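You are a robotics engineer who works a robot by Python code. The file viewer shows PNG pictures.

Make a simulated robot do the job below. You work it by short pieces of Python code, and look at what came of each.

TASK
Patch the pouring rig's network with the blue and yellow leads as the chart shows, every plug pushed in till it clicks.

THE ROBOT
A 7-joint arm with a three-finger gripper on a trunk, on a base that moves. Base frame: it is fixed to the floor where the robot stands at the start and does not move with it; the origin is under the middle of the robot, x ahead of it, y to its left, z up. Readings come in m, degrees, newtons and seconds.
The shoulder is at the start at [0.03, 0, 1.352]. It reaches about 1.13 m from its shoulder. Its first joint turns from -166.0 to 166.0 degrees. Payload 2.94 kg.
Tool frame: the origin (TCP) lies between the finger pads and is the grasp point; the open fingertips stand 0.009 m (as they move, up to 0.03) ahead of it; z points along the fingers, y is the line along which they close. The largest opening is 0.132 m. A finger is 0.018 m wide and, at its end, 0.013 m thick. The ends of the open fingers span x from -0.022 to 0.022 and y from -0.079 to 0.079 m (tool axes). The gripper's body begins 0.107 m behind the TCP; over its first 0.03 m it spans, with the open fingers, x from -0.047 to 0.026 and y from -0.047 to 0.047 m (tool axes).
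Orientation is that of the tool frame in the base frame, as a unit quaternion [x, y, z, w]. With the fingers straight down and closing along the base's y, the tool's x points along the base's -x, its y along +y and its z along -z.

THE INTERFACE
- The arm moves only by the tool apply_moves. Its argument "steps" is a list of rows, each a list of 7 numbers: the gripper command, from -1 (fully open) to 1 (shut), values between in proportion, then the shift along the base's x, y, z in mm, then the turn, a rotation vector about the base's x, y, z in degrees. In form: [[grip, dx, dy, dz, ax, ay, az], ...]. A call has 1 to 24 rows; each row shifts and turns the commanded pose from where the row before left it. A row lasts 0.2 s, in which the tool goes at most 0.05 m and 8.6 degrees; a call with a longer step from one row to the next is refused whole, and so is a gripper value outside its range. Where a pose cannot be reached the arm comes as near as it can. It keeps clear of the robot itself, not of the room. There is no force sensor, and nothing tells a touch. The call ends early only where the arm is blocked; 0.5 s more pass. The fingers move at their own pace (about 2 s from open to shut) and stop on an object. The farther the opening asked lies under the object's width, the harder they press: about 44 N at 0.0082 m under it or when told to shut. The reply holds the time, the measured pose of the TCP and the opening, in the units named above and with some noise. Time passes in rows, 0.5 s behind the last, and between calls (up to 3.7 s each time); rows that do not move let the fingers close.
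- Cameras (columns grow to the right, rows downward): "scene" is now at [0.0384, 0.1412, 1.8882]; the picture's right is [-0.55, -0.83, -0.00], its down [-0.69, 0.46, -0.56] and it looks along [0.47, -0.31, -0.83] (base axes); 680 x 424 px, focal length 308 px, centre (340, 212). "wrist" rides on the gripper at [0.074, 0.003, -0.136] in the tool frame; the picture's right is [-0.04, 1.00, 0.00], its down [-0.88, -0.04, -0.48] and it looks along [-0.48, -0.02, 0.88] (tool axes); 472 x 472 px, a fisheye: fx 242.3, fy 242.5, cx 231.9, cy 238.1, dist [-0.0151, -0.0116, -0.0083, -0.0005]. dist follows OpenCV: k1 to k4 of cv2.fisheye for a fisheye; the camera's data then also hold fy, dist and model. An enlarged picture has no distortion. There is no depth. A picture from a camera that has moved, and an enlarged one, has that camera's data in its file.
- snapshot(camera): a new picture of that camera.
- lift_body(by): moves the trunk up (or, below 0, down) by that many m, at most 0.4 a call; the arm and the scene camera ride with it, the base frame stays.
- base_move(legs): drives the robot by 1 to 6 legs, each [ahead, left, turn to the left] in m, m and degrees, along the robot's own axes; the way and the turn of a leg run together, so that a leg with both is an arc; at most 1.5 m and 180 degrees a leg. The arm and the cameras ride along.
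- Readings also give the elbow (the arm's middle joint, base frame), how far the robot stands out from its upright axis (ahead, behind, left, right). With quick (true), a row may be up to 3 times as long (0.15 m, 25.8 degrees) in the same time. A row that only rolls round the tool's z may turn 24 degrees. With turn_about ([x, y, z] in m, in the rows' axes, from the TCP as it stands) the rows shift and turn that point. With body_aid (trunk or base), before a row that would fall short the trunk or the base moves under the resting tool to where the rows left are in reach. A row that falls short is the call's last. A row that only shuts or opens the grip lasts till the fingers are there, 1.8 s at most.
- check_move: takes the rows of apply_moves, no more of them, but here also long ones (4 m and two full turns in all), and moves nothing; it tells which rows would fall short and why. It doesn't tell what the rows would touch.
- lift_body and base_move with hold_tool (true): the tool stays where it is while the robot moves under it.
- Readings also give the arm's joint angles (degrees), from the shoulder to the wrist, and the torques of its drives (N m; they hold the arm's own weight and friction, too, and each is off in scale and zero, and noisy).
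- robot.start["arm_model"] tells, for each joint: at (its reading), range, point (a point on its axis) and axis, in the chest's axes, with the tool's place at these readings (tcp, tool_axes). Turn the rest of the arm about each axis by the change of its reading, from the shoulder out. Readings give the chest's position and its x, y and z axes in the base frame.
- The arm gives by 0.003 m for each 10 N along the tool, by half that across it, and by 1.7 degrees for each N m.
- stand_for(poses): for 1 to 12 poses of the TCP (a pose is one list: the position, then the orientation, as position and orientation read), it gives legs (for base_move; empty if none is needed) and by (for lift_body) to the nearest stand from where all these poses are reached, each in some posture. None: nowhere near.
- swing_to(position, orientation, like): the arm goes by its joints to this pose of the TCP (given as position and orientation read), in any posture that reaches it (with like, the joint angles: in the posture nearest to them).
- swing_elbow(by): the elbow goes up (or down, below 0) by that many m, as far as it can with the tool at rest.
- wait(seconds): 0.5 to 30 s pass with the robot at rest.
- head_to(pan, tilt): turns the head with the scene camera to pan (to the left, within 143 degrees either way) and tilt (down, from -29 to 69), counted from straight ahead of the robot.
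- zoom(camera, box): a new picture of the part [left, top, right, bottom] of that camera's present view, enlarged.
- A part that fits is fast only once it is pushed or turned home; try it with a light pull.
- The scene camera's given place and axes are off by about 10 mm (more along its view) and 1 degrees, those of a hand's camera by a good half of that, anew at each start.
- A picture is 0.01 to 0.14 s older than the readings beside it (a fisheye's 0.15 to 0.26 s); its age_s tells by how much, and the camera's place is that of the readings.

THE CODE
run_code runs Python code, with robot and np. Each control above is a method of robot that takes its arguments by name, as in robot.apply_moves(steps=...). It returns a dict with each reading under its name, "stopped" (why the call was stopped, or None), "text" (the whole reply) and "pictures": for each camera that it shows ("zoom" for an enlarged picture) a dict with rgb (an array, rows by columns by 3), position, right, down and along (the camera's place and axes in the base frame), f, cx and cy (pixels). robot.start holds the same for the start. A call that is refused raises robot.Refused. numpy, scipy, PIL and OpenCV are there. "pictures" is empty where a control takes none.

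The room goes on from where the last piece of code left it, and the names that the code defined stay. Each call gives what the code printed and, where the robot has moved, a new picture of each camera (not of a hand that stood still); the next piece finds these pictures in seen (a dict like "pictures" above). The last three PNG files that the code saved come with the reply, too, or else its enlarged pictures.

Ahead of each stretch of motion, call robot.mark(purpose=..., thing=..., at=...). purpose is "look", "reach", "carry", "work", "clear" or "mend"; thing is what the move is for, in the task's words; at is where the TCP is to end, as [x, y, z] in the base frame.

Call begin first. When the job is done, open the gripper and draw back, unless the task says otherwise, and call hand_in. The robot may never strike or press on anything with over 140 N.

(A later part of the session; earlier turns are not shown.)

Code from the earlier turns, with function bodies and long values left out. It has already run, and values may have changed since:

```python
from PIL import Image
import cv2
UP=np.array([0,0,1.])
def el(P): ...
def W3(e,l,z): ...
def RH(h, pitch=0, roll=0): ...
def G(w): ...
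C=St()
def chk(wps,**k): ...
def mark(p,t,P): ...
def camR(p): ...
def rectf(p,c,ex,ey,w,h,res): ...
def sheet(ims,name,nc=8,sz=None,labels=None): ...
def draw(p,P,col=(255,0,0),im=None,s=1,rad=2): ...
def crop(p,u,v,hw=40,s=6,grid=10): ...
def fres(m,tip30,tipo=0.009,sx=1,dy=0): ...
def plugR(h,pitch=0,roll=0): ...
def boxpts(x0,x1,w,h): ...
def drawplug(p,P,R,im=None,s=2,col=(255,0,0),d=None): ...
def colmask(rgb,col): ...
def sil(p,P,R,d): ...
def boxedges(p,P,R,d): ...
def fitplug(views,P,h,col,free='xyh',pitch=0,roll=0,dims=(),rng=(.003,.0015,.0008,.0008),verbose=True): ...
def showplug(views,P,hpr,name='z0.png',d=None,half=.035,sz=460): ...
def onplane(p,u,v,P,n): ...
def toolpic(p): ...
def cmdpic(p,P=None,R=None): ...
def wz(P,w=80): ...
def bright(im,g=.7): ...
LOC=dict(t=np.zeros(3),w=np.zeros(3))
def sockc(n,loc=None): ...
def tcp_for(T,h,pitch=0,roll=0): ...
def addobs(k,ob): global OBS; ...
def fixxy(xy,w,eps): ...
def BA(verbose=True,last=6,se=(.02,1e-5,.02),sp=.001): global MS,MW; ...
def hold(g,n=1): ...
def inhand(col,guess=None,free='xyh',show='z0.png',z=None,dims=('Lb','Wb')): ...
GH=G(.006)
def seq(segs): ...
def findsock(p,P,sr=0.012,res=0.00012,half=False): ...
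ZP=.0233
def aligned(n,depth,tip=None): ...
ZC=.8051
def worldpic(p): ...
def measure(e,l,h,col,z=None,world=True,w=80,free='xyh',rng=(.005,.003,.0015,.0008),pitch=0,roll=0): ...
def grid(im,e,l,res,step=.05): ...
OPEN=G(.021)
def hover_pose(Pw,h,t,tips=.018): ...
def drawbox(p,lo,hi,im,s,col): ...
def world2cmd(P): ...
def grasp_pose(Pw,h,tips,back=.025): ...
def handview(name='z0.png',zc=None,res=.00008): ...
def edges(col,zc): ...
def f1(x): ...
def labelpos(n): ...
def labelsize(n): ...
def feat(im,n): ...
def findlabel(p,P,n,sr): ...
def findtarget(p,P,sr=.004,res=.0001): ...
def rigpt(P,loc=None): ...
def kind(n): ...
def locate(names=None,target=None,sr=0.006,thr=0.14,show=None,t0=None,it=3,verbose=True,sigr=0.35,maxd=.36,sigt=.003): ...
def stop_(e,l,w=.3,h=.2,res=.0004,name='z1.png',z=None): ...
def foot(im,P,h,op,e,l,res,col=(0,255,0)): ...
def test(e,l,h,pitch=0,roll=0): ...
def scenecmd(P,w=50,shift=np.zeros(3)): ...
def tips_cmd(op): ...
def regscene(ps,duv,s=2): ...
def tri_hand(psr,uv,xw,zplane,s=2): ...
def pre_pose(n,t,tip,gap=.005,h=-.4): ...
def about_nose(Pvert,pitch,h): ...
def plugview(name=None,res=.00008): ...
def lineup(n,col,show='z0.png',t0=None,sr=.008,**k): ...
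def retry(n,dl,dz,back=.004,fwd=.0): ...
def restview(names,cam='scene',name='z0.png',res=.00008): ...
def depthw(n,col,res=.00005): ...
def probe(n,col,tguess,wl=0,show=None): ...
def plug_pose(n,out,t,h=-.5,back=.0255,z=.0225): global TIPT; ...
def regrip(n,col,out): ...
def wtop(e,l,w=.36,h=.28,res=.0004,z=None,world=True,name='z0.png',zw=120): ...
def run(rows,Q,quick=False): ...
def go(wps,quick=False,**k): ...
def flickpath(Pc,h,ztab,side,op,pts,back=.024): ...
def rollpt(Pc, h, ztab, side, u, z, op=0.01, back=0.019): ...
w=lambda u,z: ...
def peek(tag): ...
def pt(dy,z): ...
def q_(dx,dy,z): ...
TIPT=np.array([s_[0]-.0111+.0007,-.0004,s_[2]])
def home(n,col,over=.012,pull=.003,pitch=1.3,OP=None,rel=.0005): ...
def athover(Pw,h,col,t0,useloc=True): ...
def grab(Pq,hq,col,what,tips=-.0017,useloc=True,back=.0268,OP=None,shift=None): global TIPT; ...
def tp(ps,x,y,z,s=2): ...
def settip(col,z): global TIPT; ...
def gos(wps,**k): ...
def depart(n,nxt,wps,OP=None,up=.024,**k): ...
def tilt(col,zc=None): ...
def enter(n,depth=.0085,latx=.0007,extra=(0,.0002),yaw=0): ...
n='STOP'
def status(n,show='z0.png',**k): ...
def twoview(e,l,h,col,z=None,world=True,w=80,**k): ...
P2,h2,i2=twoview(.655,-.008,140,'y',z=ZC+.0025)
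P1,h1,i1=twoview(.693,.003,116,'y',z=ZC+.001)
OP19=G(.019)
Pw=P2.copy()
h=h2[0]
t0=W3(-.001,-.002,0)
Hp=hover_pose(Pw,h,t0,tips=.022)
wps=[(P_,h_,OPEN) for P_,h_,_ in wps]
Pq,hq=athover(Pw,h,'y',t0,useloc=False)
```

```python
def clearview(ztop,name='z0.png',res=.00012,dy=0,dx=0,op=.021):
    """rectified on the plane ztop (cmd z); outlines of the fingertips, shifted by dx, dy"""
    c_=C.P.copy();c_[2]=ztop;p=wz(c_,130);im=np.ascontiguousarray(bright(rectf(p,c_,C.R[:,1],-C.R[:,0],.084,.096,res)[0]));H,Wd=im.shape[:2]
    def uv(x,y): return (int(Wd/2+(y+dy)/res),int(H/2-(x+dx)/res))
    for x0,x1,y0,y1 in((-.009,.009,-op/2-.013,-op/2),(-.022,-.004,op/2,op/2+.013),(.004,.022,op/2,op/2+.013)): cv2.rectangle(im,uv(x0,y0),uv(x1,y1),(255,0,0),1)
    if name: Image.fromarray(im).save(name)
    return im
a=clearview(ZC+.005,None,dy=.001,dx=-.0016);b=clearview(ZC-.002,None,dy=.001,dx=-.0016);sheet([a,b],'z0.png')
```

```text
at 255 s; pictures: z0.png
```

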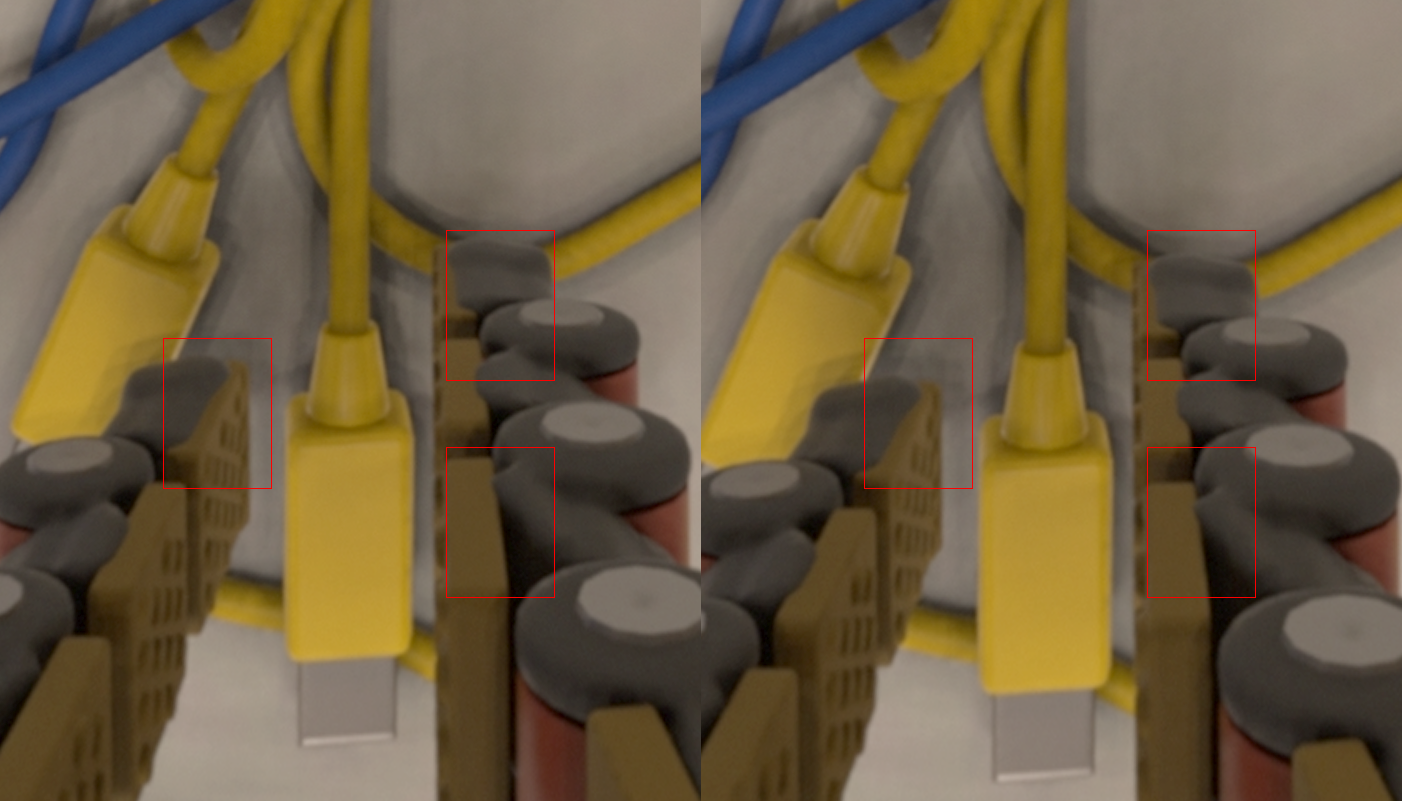

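```python
grab(Pq,hq,'y','yellow plug',tips=.0035,useloc=False,back=.0282,OP=G(.0179),shift=C.R[:,1]*.0008)
yw,rl=tilt('y')
def sideview():
    ps=scenecmd(C.P+C.R@[-.012,0,.022],30,LOC['t'])
    im=np.array(Image.fromarray(bright(ps['rgb'],.55)).resize((1360,848),Image.BICUBIC));Image.fromarray(im).save('z0.png')
    print('finger pad corners front',tp(ps,-21.5,7.4,29.3),tp(ps,-21.5,9.8,29.3),'rear',tp(ps,21.5,7.4,29.3),' thumb front',tp(ps,-8.4,-6.9,29.3),tp(ps,-8.4,-9.3,29.3),'thumb rear',tp(ps,8.4,-6.9,29.3),tp(ps,8.4,-9.3,29.3))
    xf=TIPT[0]*1000+11.6
    for z in np.round(TIPT[2]*1000)+np.array([-2,0,2]):
        x=xf-(z-TIPT[2]*1000)*.62-.5;print(z,'nose top at body +y',tp(ps,x,5.4,z-4),'-y',tp(ps,x,-6.2,z-4),'nose top end +y',tp(ps,x-10.5,5.4,z-4),'-y',tp(ps,x-10.5,-6.2,z-4),'body rear top -y',tp(ps,x+26.5,-7.2,z-5.8),'+y',tp(ps,x+26.5,6.4,z-5.8))
    return ps
ps=sideview()
```

```text
t=257.1 cmd elz=[ 0.6734 -0.0272  0.8344] h=140.1 err_mm=[-1.1  1.5 -0.3] rot=[ 0.09 -0.14 -0.13] open=0.0145 stop=None q=[14.4, 17.4, 41.8, 99.6, 0.3, 20.9, -139.5] trunk=1.1838
[-0.07, -22.89, -19.64, -5.96, -0.04, 0.15, 0.09]
held: front x -28.94  side y -7.19 -7.32  nose end x -39.09 nose side y -5.90
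TIPT [-40.5431  -0.4     26.9   ]
in hand: yaw 1.2  front slope -0.6  roll 0.9
finger pad corners front [663.9 554.1] [683.6 566.8] rear [889.2 258.2]  thumb front [617.5 388.1] [598.2 375.6] thumb rear [706.  273.6] [686.7 261.4]
25.0 nose top at body +y [618.4 553.4] -y [523.2 491.5] nose top end +y [561.2 628.2] -y [465.8 565.7] body rear top -y [659. 294.] +y [770.1 364.8]
27.0 nose top at body +y [609.9 571.3] -y [514.9 509.4] nose top end +y [552.8 646.1] -y [457.5 583.6] body rear top -y [650.7 311.9] +y [761.6 382.7]
29.0 nose top at body +y [601.5 589.2] -y [506.6 527.3] nose top end +y [544.4 664. ] -y [449.2 601.5] body rear top -y [642.4 329.7] +y [753.1 400.5]
at 257 s; pictures: scene, wrist, z1.png, z0.png
```

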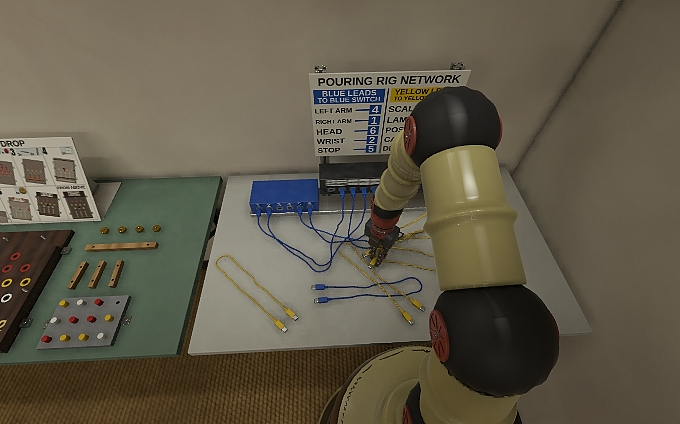

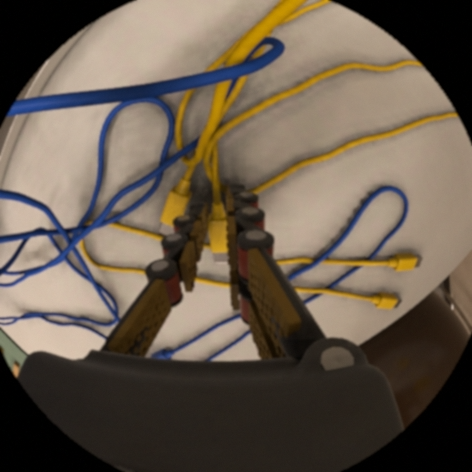

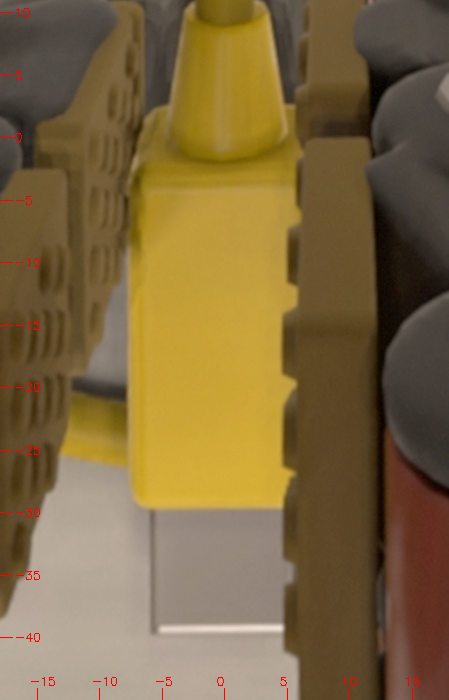

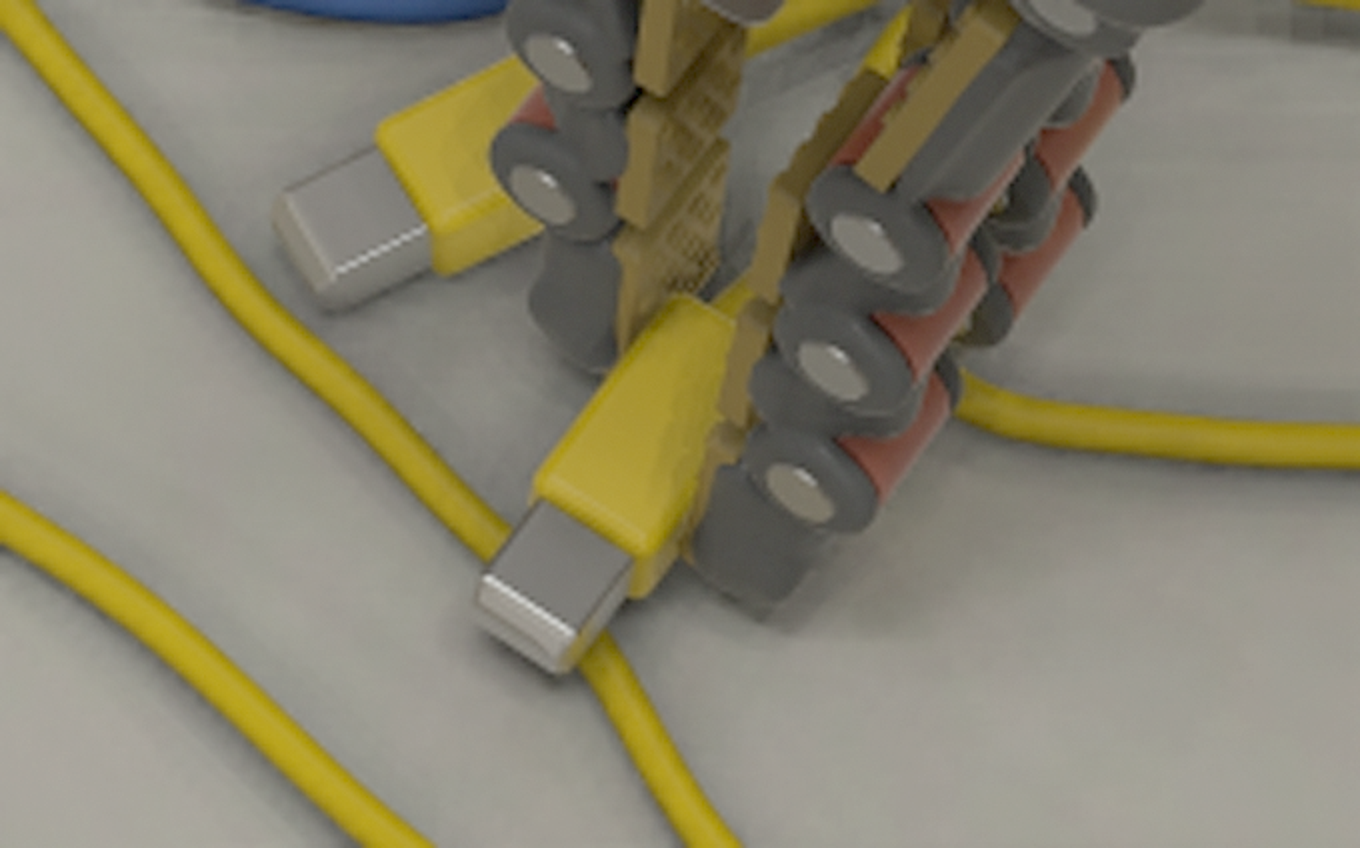

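```python
settip('y',.0256)
n='POST'
dv=plugR(C.h)[:,0]
wps=[(C.P+dv*.012+UP*.016,C.h,GH),(C.P+dv*.07+UP*.035,C.h-4,GH),(W3(.575,.02,.89),118,GH)]
mark('carry','yellow plug to POST socket',pre_pose(n,W3(-.002,-.003,0),TIPT))
gos(wps,vmax=.016);print(C.r['joint torques'])
stop_(.68,-.08,w=.44,h=.3,res=.0004,name='z1.png');
LOC['t']=W3(-.001,-.002,0);wtop(.72,-.15,w=.4,h=.24,res=.0004,name='z0.png');
```

```text
held: front x -28.15  side y -7.01 -7.16  nose end x -38.25 nose side y -5.75
TIPT [-39.75  -0.19  25.6 ]
t=260.2 cmd elz=[0.575 0.02  0.89 ] h=118.0 err_mm=[-1.3  3.2  0.5] rot=[0.2  0.16 0.27] open=0.0145 stop=None q=[7.0, 2.3, 42.6, 115.3, 0.6, 19.6, -110.7] trunk=1.1814
[0.22, -16.28, -17.56, -5.94, 0.04, 0.15, 0.09]
at 261 s; pictures: scene, wrist, z1.png, z0.png
```

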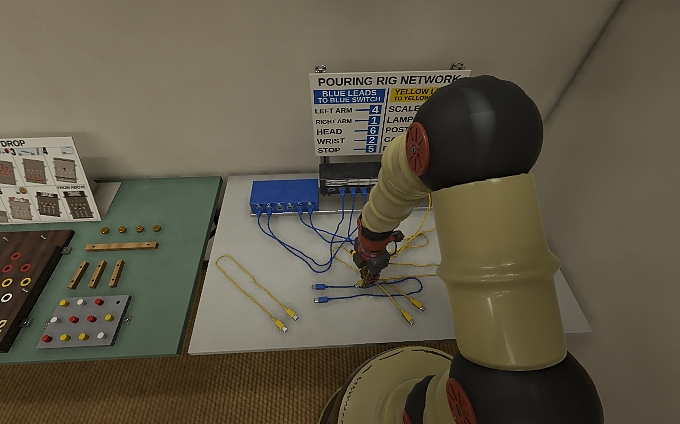

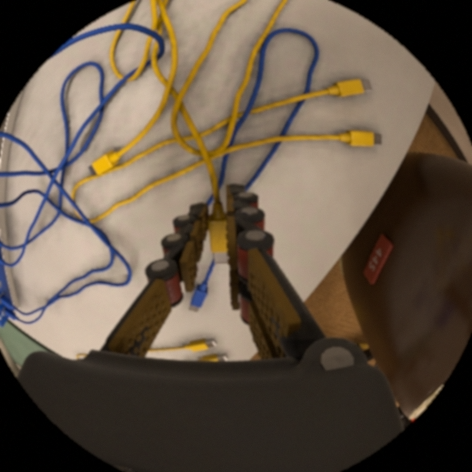

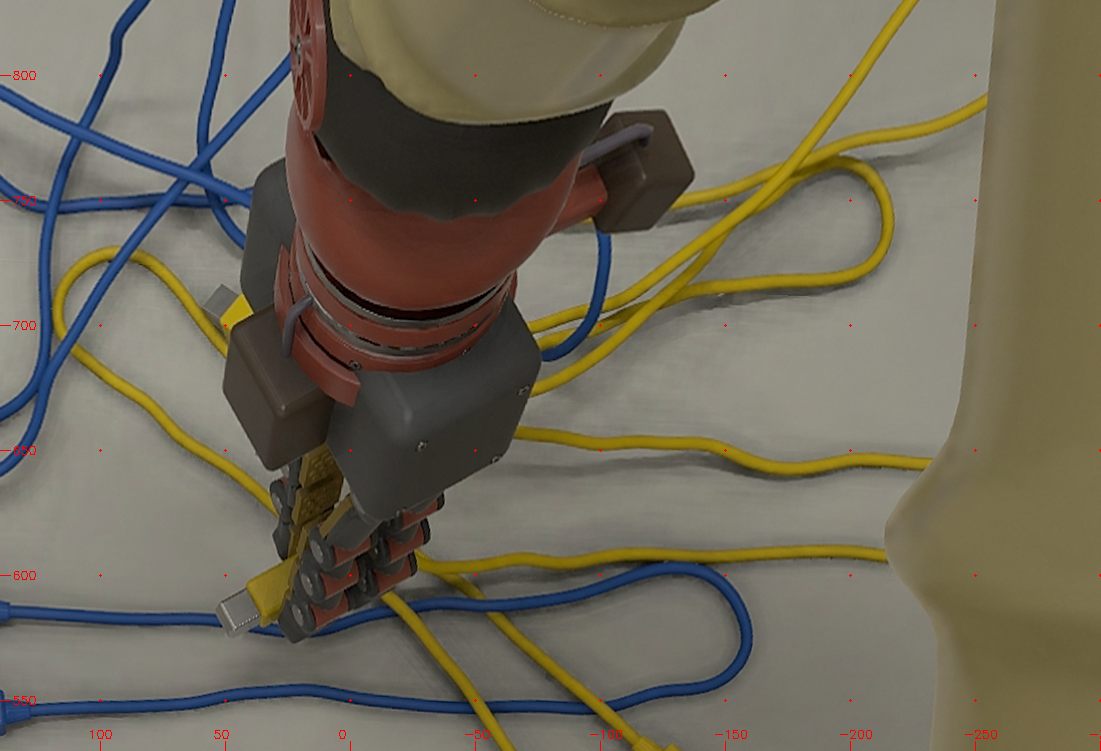

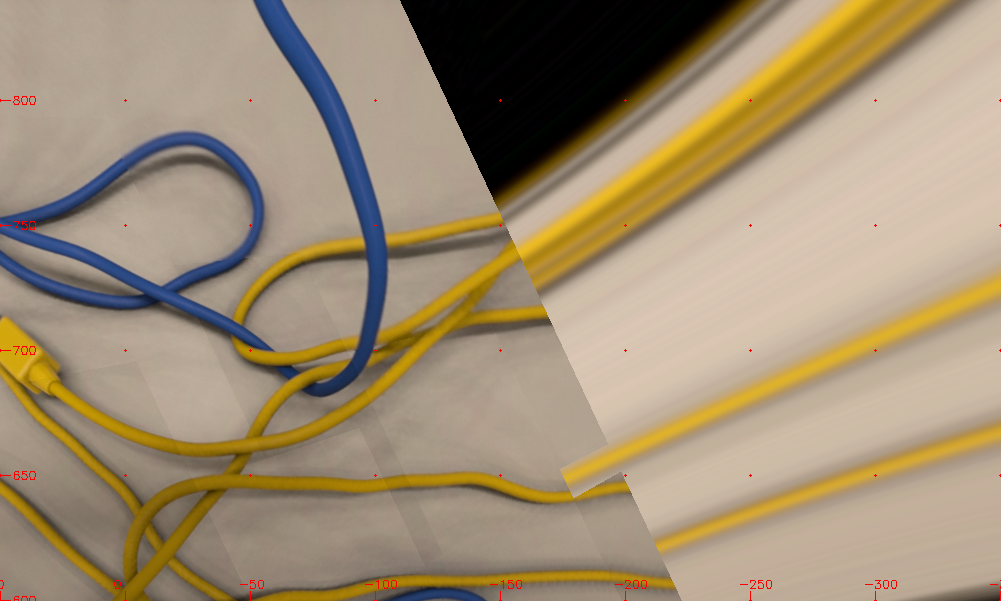

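```python
t0=W3(-.0025,-.003,0)
pre=pre_pose(n,t0,TIPT)
wps=[(W3(.585,-.03,.92),85,GH),(W3(.65,-.105,.95),42,GH),(W3(.73,-.138,.963),12,GH),(pre+W3(-.035,0,0),2,GH),(pre,-.4,GH)]
chk(wps)
mark('carry','yellow plug to POST socket',pre)
gos(wps,vmax=.024)
lineup(n,'y',t0=t0);yw,rl=tilt('y');print(C.r['joint torques'])
wtop(.70,-.1,w=.44,h=.24,res=.0004,name='z1.png',zw=100);
```

```text
17 rows: every row is in reach
t=265.5 cmd elz=[ 0.8255 -0.1415  0.963 ] h=-0.4 err_mm=[-0.7  2.1  1.3] rot=[-0.01  0.11  0.2 ] open=0.0145 stop=None q=[24.9, 25.6, 26.8, 80.7, 0.0, 46.8, -9.6] trunk=1.1828
locate t [-1.94 -2.67 -1.16] w [-0.24 -0.11 -0.55] sd [0.19 0.14 0.19] l:HEAD=0.08 l:WRIS=0.06 l:STOP=0.02 m:SCAL=0.20 l:SCAL=0.14 m:POST=0.17 m:y1=0.05 l:y1=0.09 l:y2=0.06 l:y3=0.05
held: front x -27.97  side y -7.26 -7.27  nose end x -39.02 nose side y -5.90
socket in tool [-45.39  -0.38  26.67]  miss (ahead, left, up) mm [ 5.64 -0.22 -1.07]
in hand: yaw 0.1  front slope -0.2  roll -0.2
[0.54, -29.4, -24.37, -11.5, -0.04, -0.01, 0.05]
at 266 s; pictures: scene, wrist, z2.png, z0.png, z1.png
```

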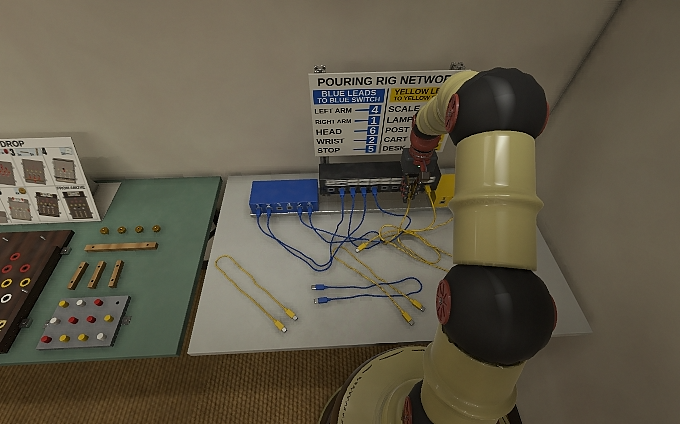

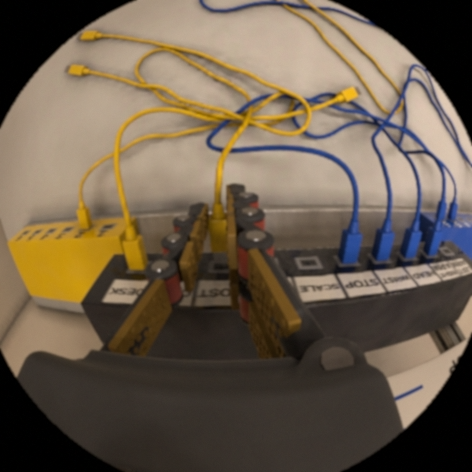

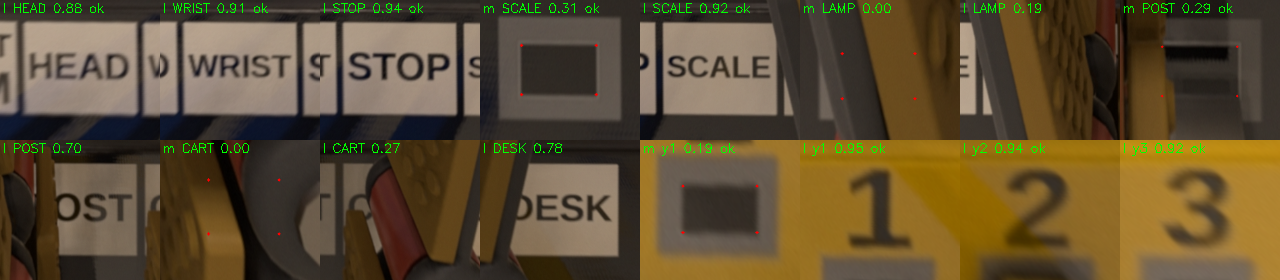

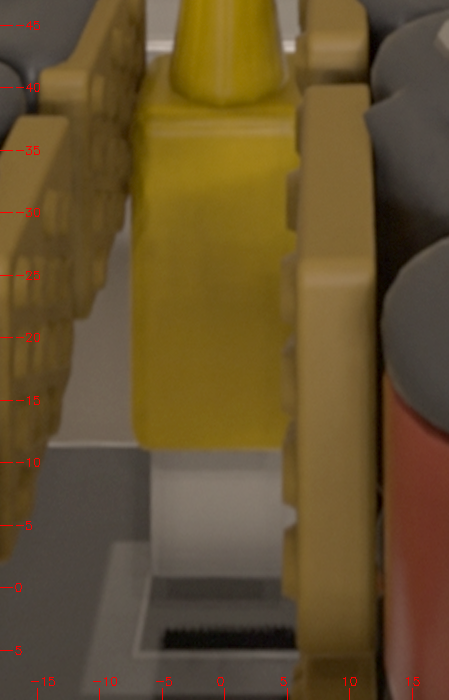

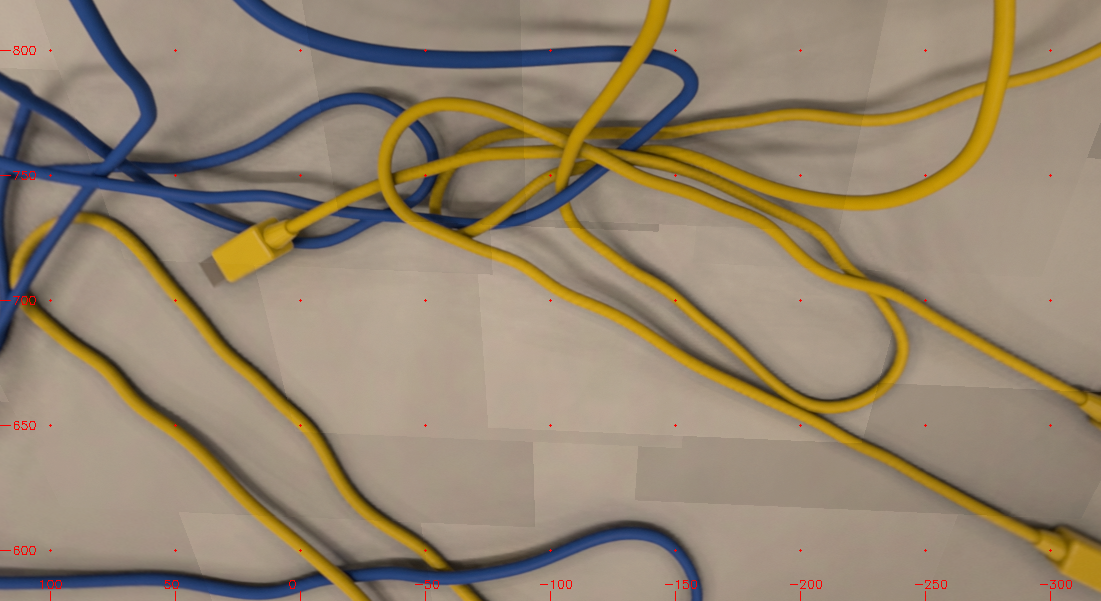

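```python
TIPT[0]=-.0396
d,im=enter(n,yaw=0,extra=(.0001,.0005))
if d>2.8 and LOC['sd'][0]<2: ok=home(n,'y')
```

```text
t=267.4 cmd elz=[ 0.8397 -0.1417  0.9624] h=-0.5 err_mm=[-4.6  2.6  2.5] rot=[0.04 0.58 0.43] open=0.0145 stop=None q=[24.7, 27.7, 25.9, 78.4, 0.0, 48.4, -9.4] trunk=1.1819
[0.88, -30.93, -27.4, -14.87, 0.05, -1.98, 0.09]
t [ 1.5 -2.8 -1.7] sd [0.12 0.14 0.12] nose depth 4.90  socket left -0.17 up -0.83
t=268.5 cmd elz=[ 0.8535 -0.1416  0.9618] h=-0.5 err_mm=[-12.2   2.8  -0.4] rot=[-0.06  1.87 -0.03] open=0.0145 stop=None q=[24.5, 29.3, 25.4, 76.7, -0.1, 49.0, -8.8] trunk=1.1825
t [ 9.4 -3.4 -1.2] sd [0.12 0.15 0.11] nose depth 10.88  socket left -0.33 up -0.31
   force ~25.5 N  j4 -23.2 j5 0.93  body front -0.83 mm  pitch -0.32
t=269.2 cmd elz=[ 0.839  -0.1416  0.9624] h=-0.5 err_mm=[ 1.9  2.8 -1.2] rot=[-0.13  0.1   0.2 ] open=0.0145 stop=None q=[24.7, 27.9, 25.9, 78.1, 0.0, 48.1, -9.2] trunk=1.1809
t [-5.2 -3.2 -0.3] sd [0.11 0.14 0.12] nose depth 10.96  socket left -0.37 up 0.42
   force ~0.7 N  j4 -12.3 j5 -0.21  body front -0.12 mm  pitch -0.32
t=271.2 cmd elz=[ 0.8425 -0.1416  0.9624] h=-0.5 err_mm=[-1.5  2.3 -1.2] rot=[0.  0.  0.2] open=0.0209 stop=None q=[24.7, 27.9, 25.9, 78.0, 0.2, 47.9, -9.4] trunk=1.181
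t [-2.3 -2.2 -1.2] sd [0.23 0.2  0.17] nose depth 11.71  socket left 0.60 up -0.68
   force ~0.2 N  j4 -11.0 j5 0.04  body front -0.15 mm  pitch 0.06
at 271 s; pictures: scene, wrist, z0.png
```

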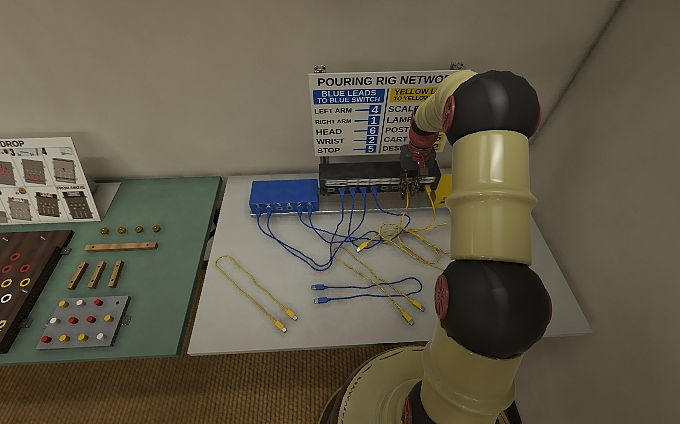

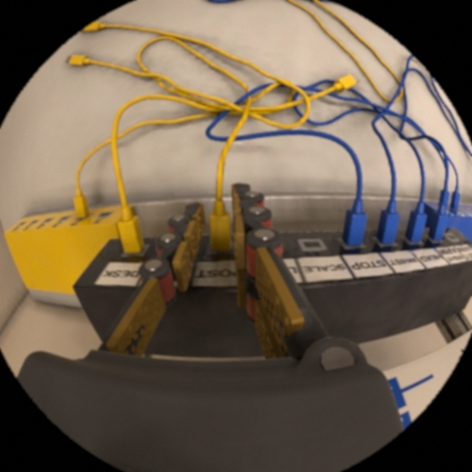

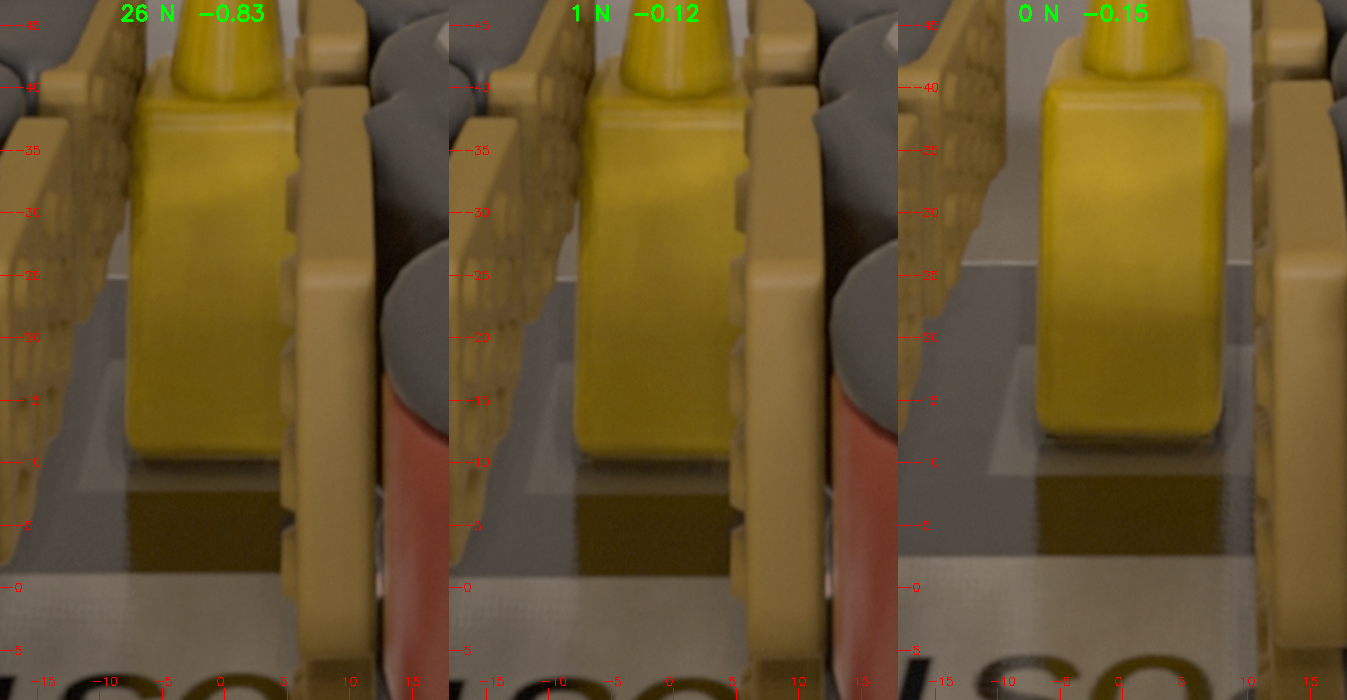

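```python
a=stop_(.72,-.08,w=.44,h=.28,res=.00035,name='z1.png');
wtop(.70,-.15,w=.48,h=.26,res=.0004,name='z0.png',zw=100);
P1,h1,i1=twoview(.713,.033,122,'y',z=ZC+.002,pitch=-8)
sheet(i1,'z2.png',nc=2)
```

```text
plug elz [716.1  24.6 807.1] h,p,r [123.7 -10.9  -3.5] {} n [102, 104] inl 137
at 271 s; pictures: z1.png, z0.png, z2.png
```

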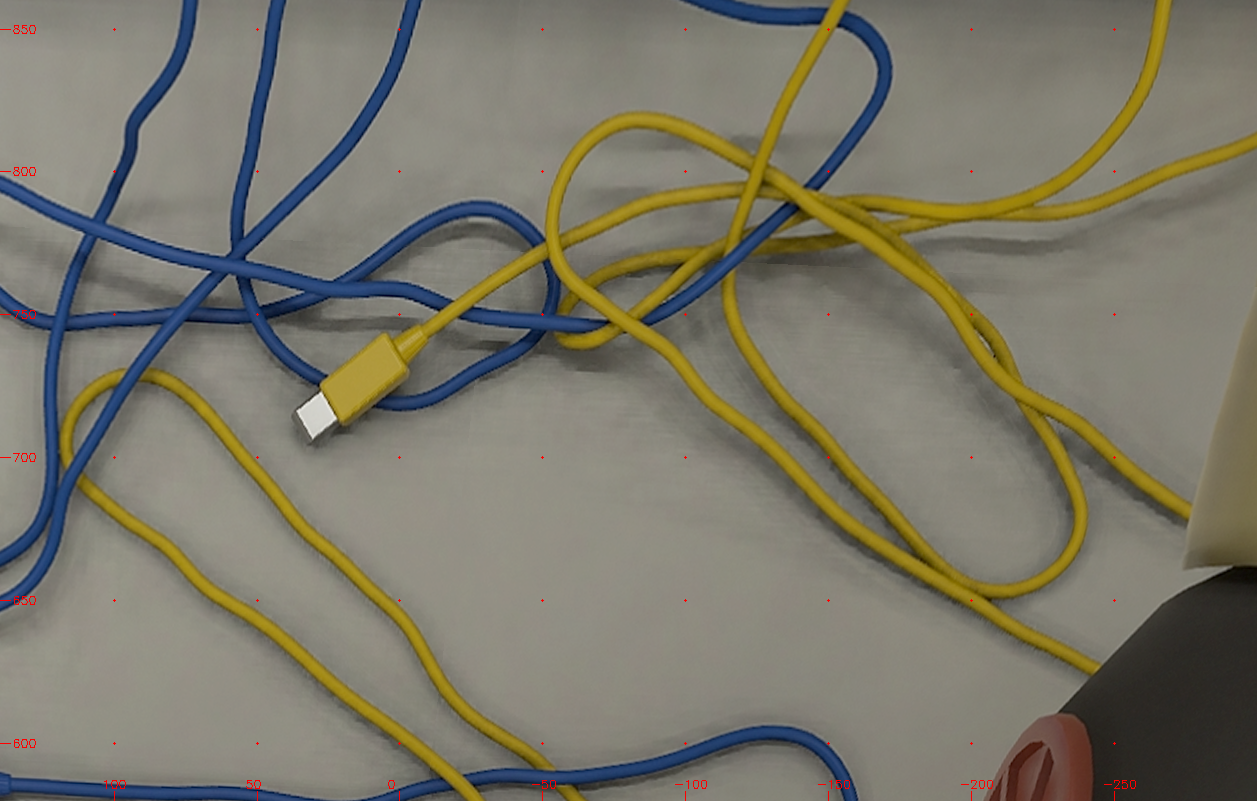

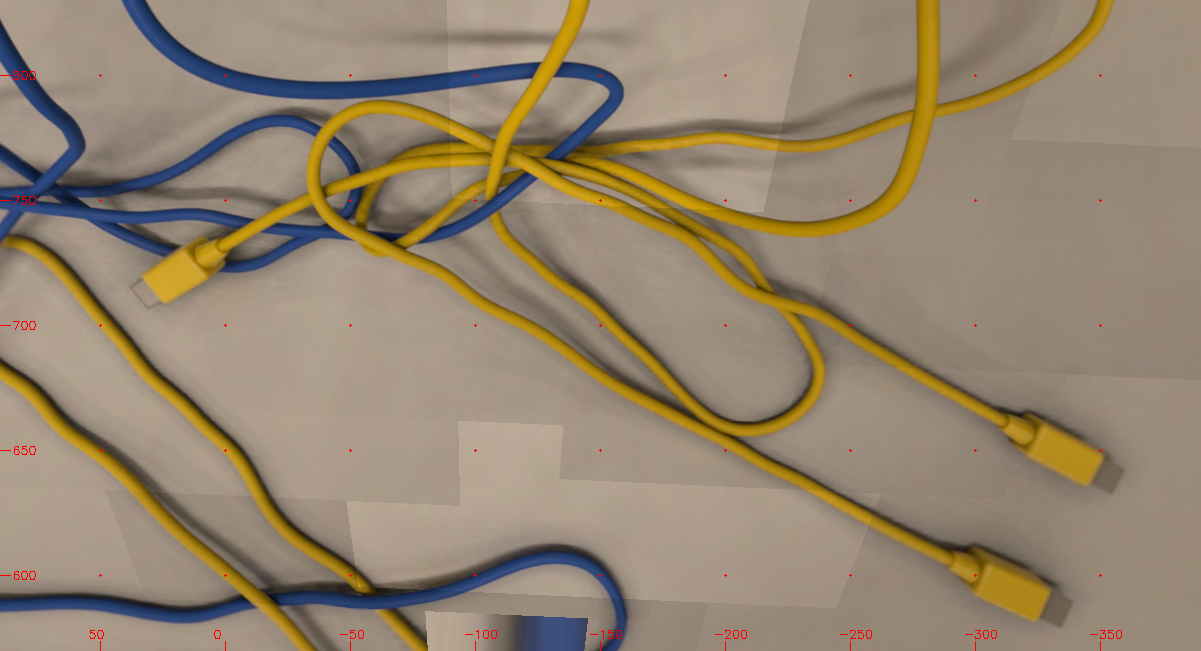

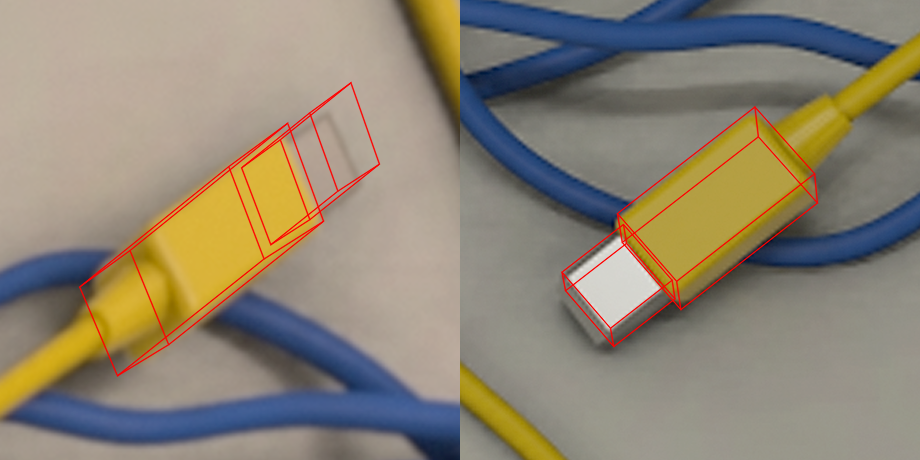

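```python
P1,h1,i1=twoview(.713,.026,124,'y',z=ZC+.003,pitch=-24)
sheet(i1,'z2.png',nc=2)
pw=worldpic(wz(P1+LOC['t']-plugR(124)[:,0]*.012,45));ps=scenecmd(P1-plugR(124)[:,0]*.012,26)
sheet([cv2.resize(bright(pw['rgb']),(640,640)),cv2.resize(bright(ps['rgb'])[:,128:552],(640,640))],'z0.png')
```

```text
plug elz [717.8  23.3 808.1] h,p,r [118.8 -24.7  -9.6] {} n [107, 105] inl 189
at 271 s; pictures: z2.png, z0.png
```

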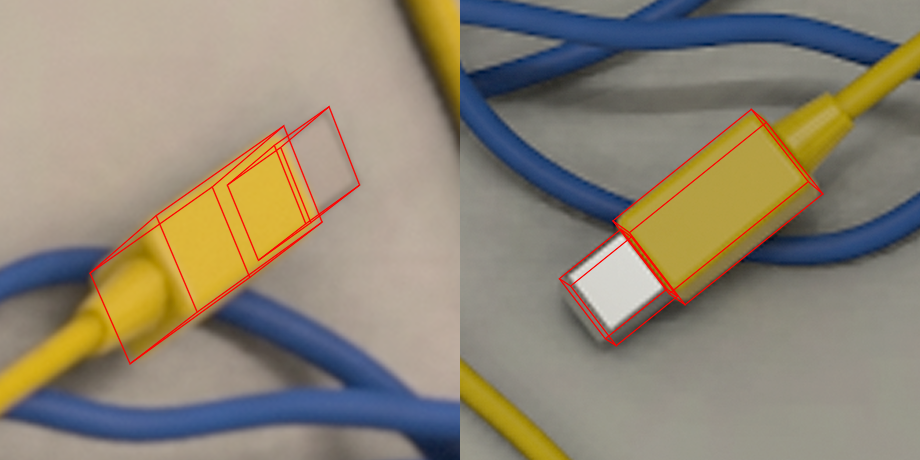

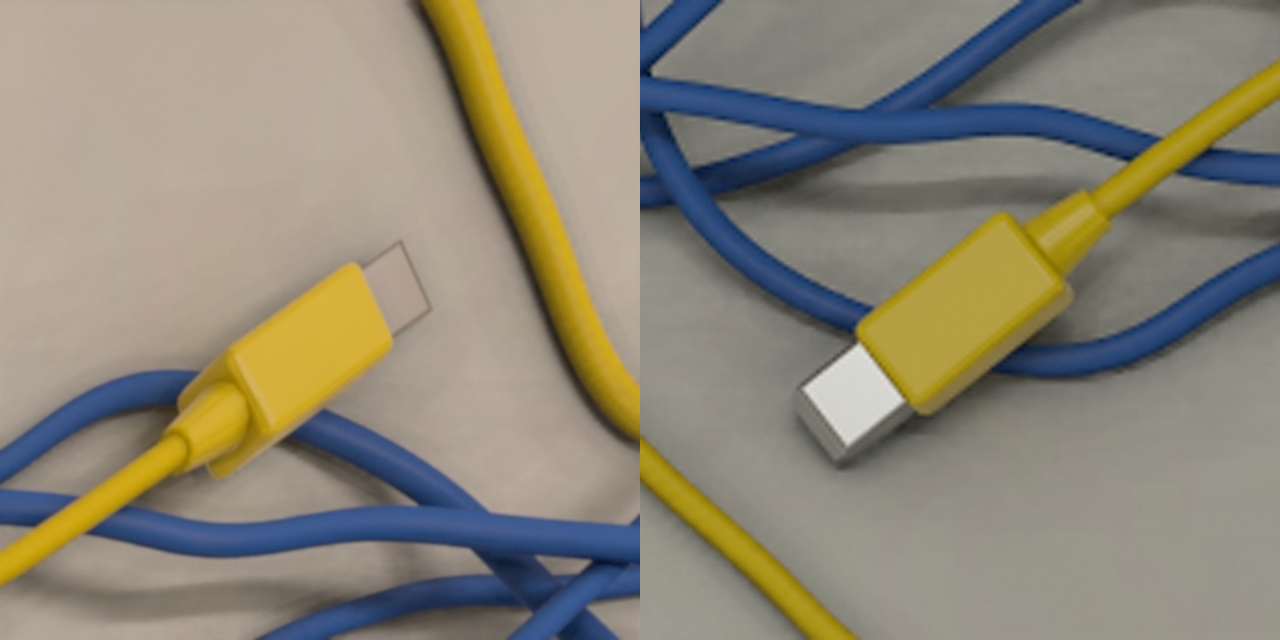

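```python
h=120;pt_=-24;t0=W3(-.0005,-.002,0)
def tilted_pose(Pc,h,pitch,up,back=.0282): R=RH(h,pitch);return Pc-R@np.array([-back,0,ZP+up])
Pw=P1.copy();Hp=tilted_pose(Pw+t0,h,pt_,.024)
wps=[(W3(.765,-.115,.985),28,OPEN,-4),(W3(.705,-.035,.93),85,OPEN,-16),(tilted_pose(Pw+t0,h,pt_,.045),h-6,OPEN,pt_),(Hp,h,OPEN,pt_)]
chk([(C.P+W3(-.004,0,.024),C.h,OPEN)]+wps)
depart(n,'yellow plug',wps,wmax=11,quick=True)
LOC['t']=t0.copy();LOC['w']=np.zeros(3)
P1,h1,i1=twoview(*el(Pw)[:2],h,'y',z=Pw[2],pitch=pt_)
print('in tool',np.round(C.R.T@(world2cmd(P1)-C.P)*1000,1))
sheet(i1+[bright(wz(C.P+C.R@[-.01,0,.045],130)['rgb'])],'z0.png',nc=3)
```

```text
18 rows: every row is in reach
t=274.9 cmd elz=[0.7206 0.0157 0.8628] h=120.0 err_mm=[-0.5  2.3  1.3] rot=[ 0.13 -0.18  0.2 ] open=0.0209 stop=None q=[-2.0, 16.6, 43.5, 96.3, -55.2, 28.8, -52.7] trunk=1.1822
plug elz [716.1  24.3 808.1] h,p,r [119.  -26.1  -1.6] {} n [95, 24] inl 98
in tool [-29.7   1.   46.6]
at 275 s; pictures: scene, wrist, z0.png
```

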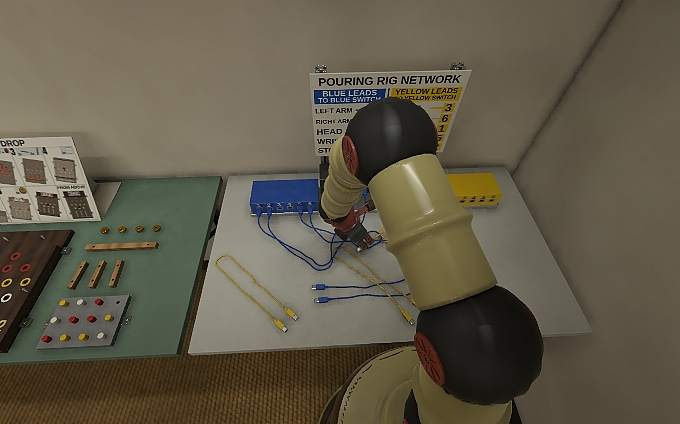

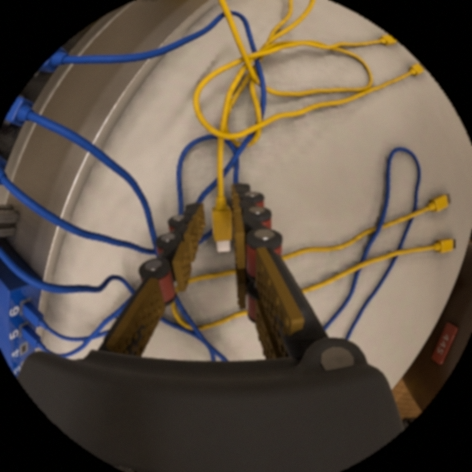

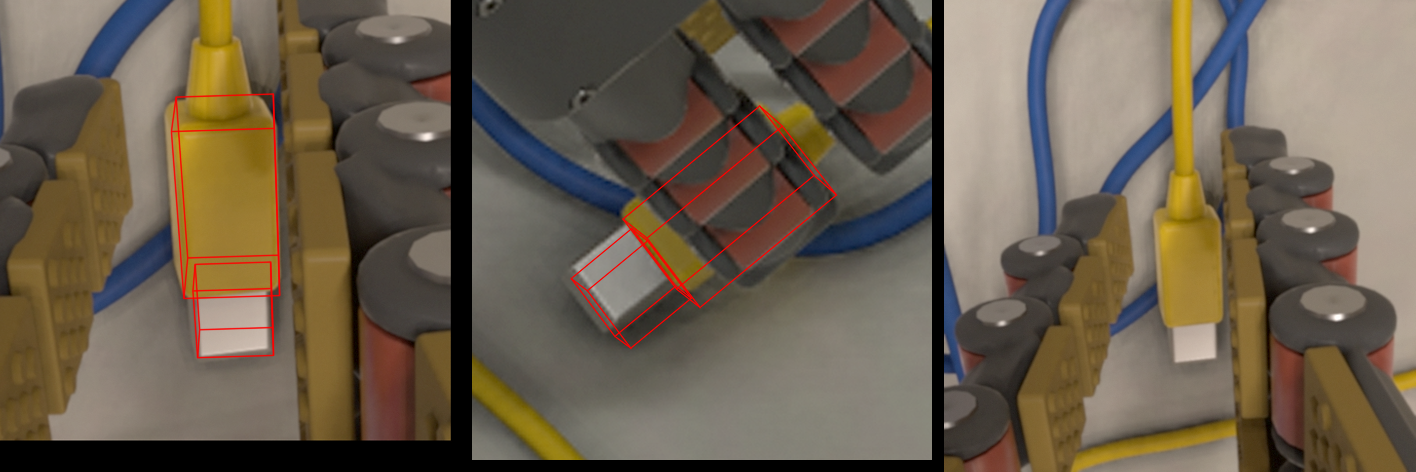

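```python
pw=worldpic(wz(P1+LOC['t']-plugR(120)[:,0]*.008,70))
Pg=P1.copy();Pg[2]=.8088
Pq,hq,_=fitplug([pw],Pg,122,'y',free='xyhr',pitch=-24,roll=-3,rng=(.002,.0012,.0008,.0008))
im0=showplug([pw],Pq,hq,None,sz=460)[0]
hg=float(np.clip(hq[0],120,123.5));Pc=world2cmd(Pq)
gp=tilted_pose(Pc,hg,pt_,.0012);mid=tilted_pose(Pc,hg,pt_,.014)
print(np.round(C.R.T@(gp-C.P)*1000,1))
mark('reach','yellow plug',gp)
r=seq([('go',[(mid,hg,OPEN,pt_),(gp,hg,OPEN,pt_)],dict(vmax=.007)),('grip',GH),('rest',1)]);print(r['joint torques'])
settip('y',ZP+.0012);yw,rl=tilt('y')
sheet([im0,handview(None,zc=TIPT[2])[0]],'z1.png')
ps=sideview()
```

```text
plug elz [716.4  24.6 808.8] h,p,r [119.1 -24.   -6.9] {} n [101] inl 90
[-1.4  0.6 21.4]
t=278.8 cmd elz=[0.7238 0.0089 0.8427] h=120.0 err_mm=[-1.9  2.1  0.5] rot=[ 0.06 -0.06  0.09] open=0.0155 stop=None q=[-1.3, 18.3, 45.3, 94.3, -57.9, 27.9, -50.4] trunk=1.1822
[-0.17, -23.16, -19.79, -6.72, -0.29, 0.69, 0.09]
held: front x -26.06  side y -6.69 -6.53  nose end x -37.26 nose side y -6.15
TIPT [-37.66   0.04  24.5 ]
in hand: yaw -1.4  front slope -4.6  roll -9.5
finger pad corners front [651.3 548.1] [664.5 564.7] rear [964.3 289.7]  thumb front [668.1 371.8] [655.1 355.5] thumb rear [789.5 271.5] [776.3 255.4]
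22.0 nose top at body +y [585.2 526.3] -y [521.8 446. ] nose top end +y [508.2 589.8] -y [445.3 509.2] body rear top -y [705.  274.5] +y [780.7 367.7]
24.0 nose top at body +y [581.4 538.9] -y [518.2 458.7] nose top end +y [504.6 602.4] -y [441.8 521.8] body rear top -y [701.  287.5] +y [776.6 380.7]
26.0 nose top at body +y [577.6 551.6] -y [514.5 471.4] nose top end +y [500.9 614.9] -y [438.3 534.4] body rear top -y [697.1 300.6] +y [772.5 393.6]
at 279 s; pictures: scene, wrist, z1.png, z0.png
```

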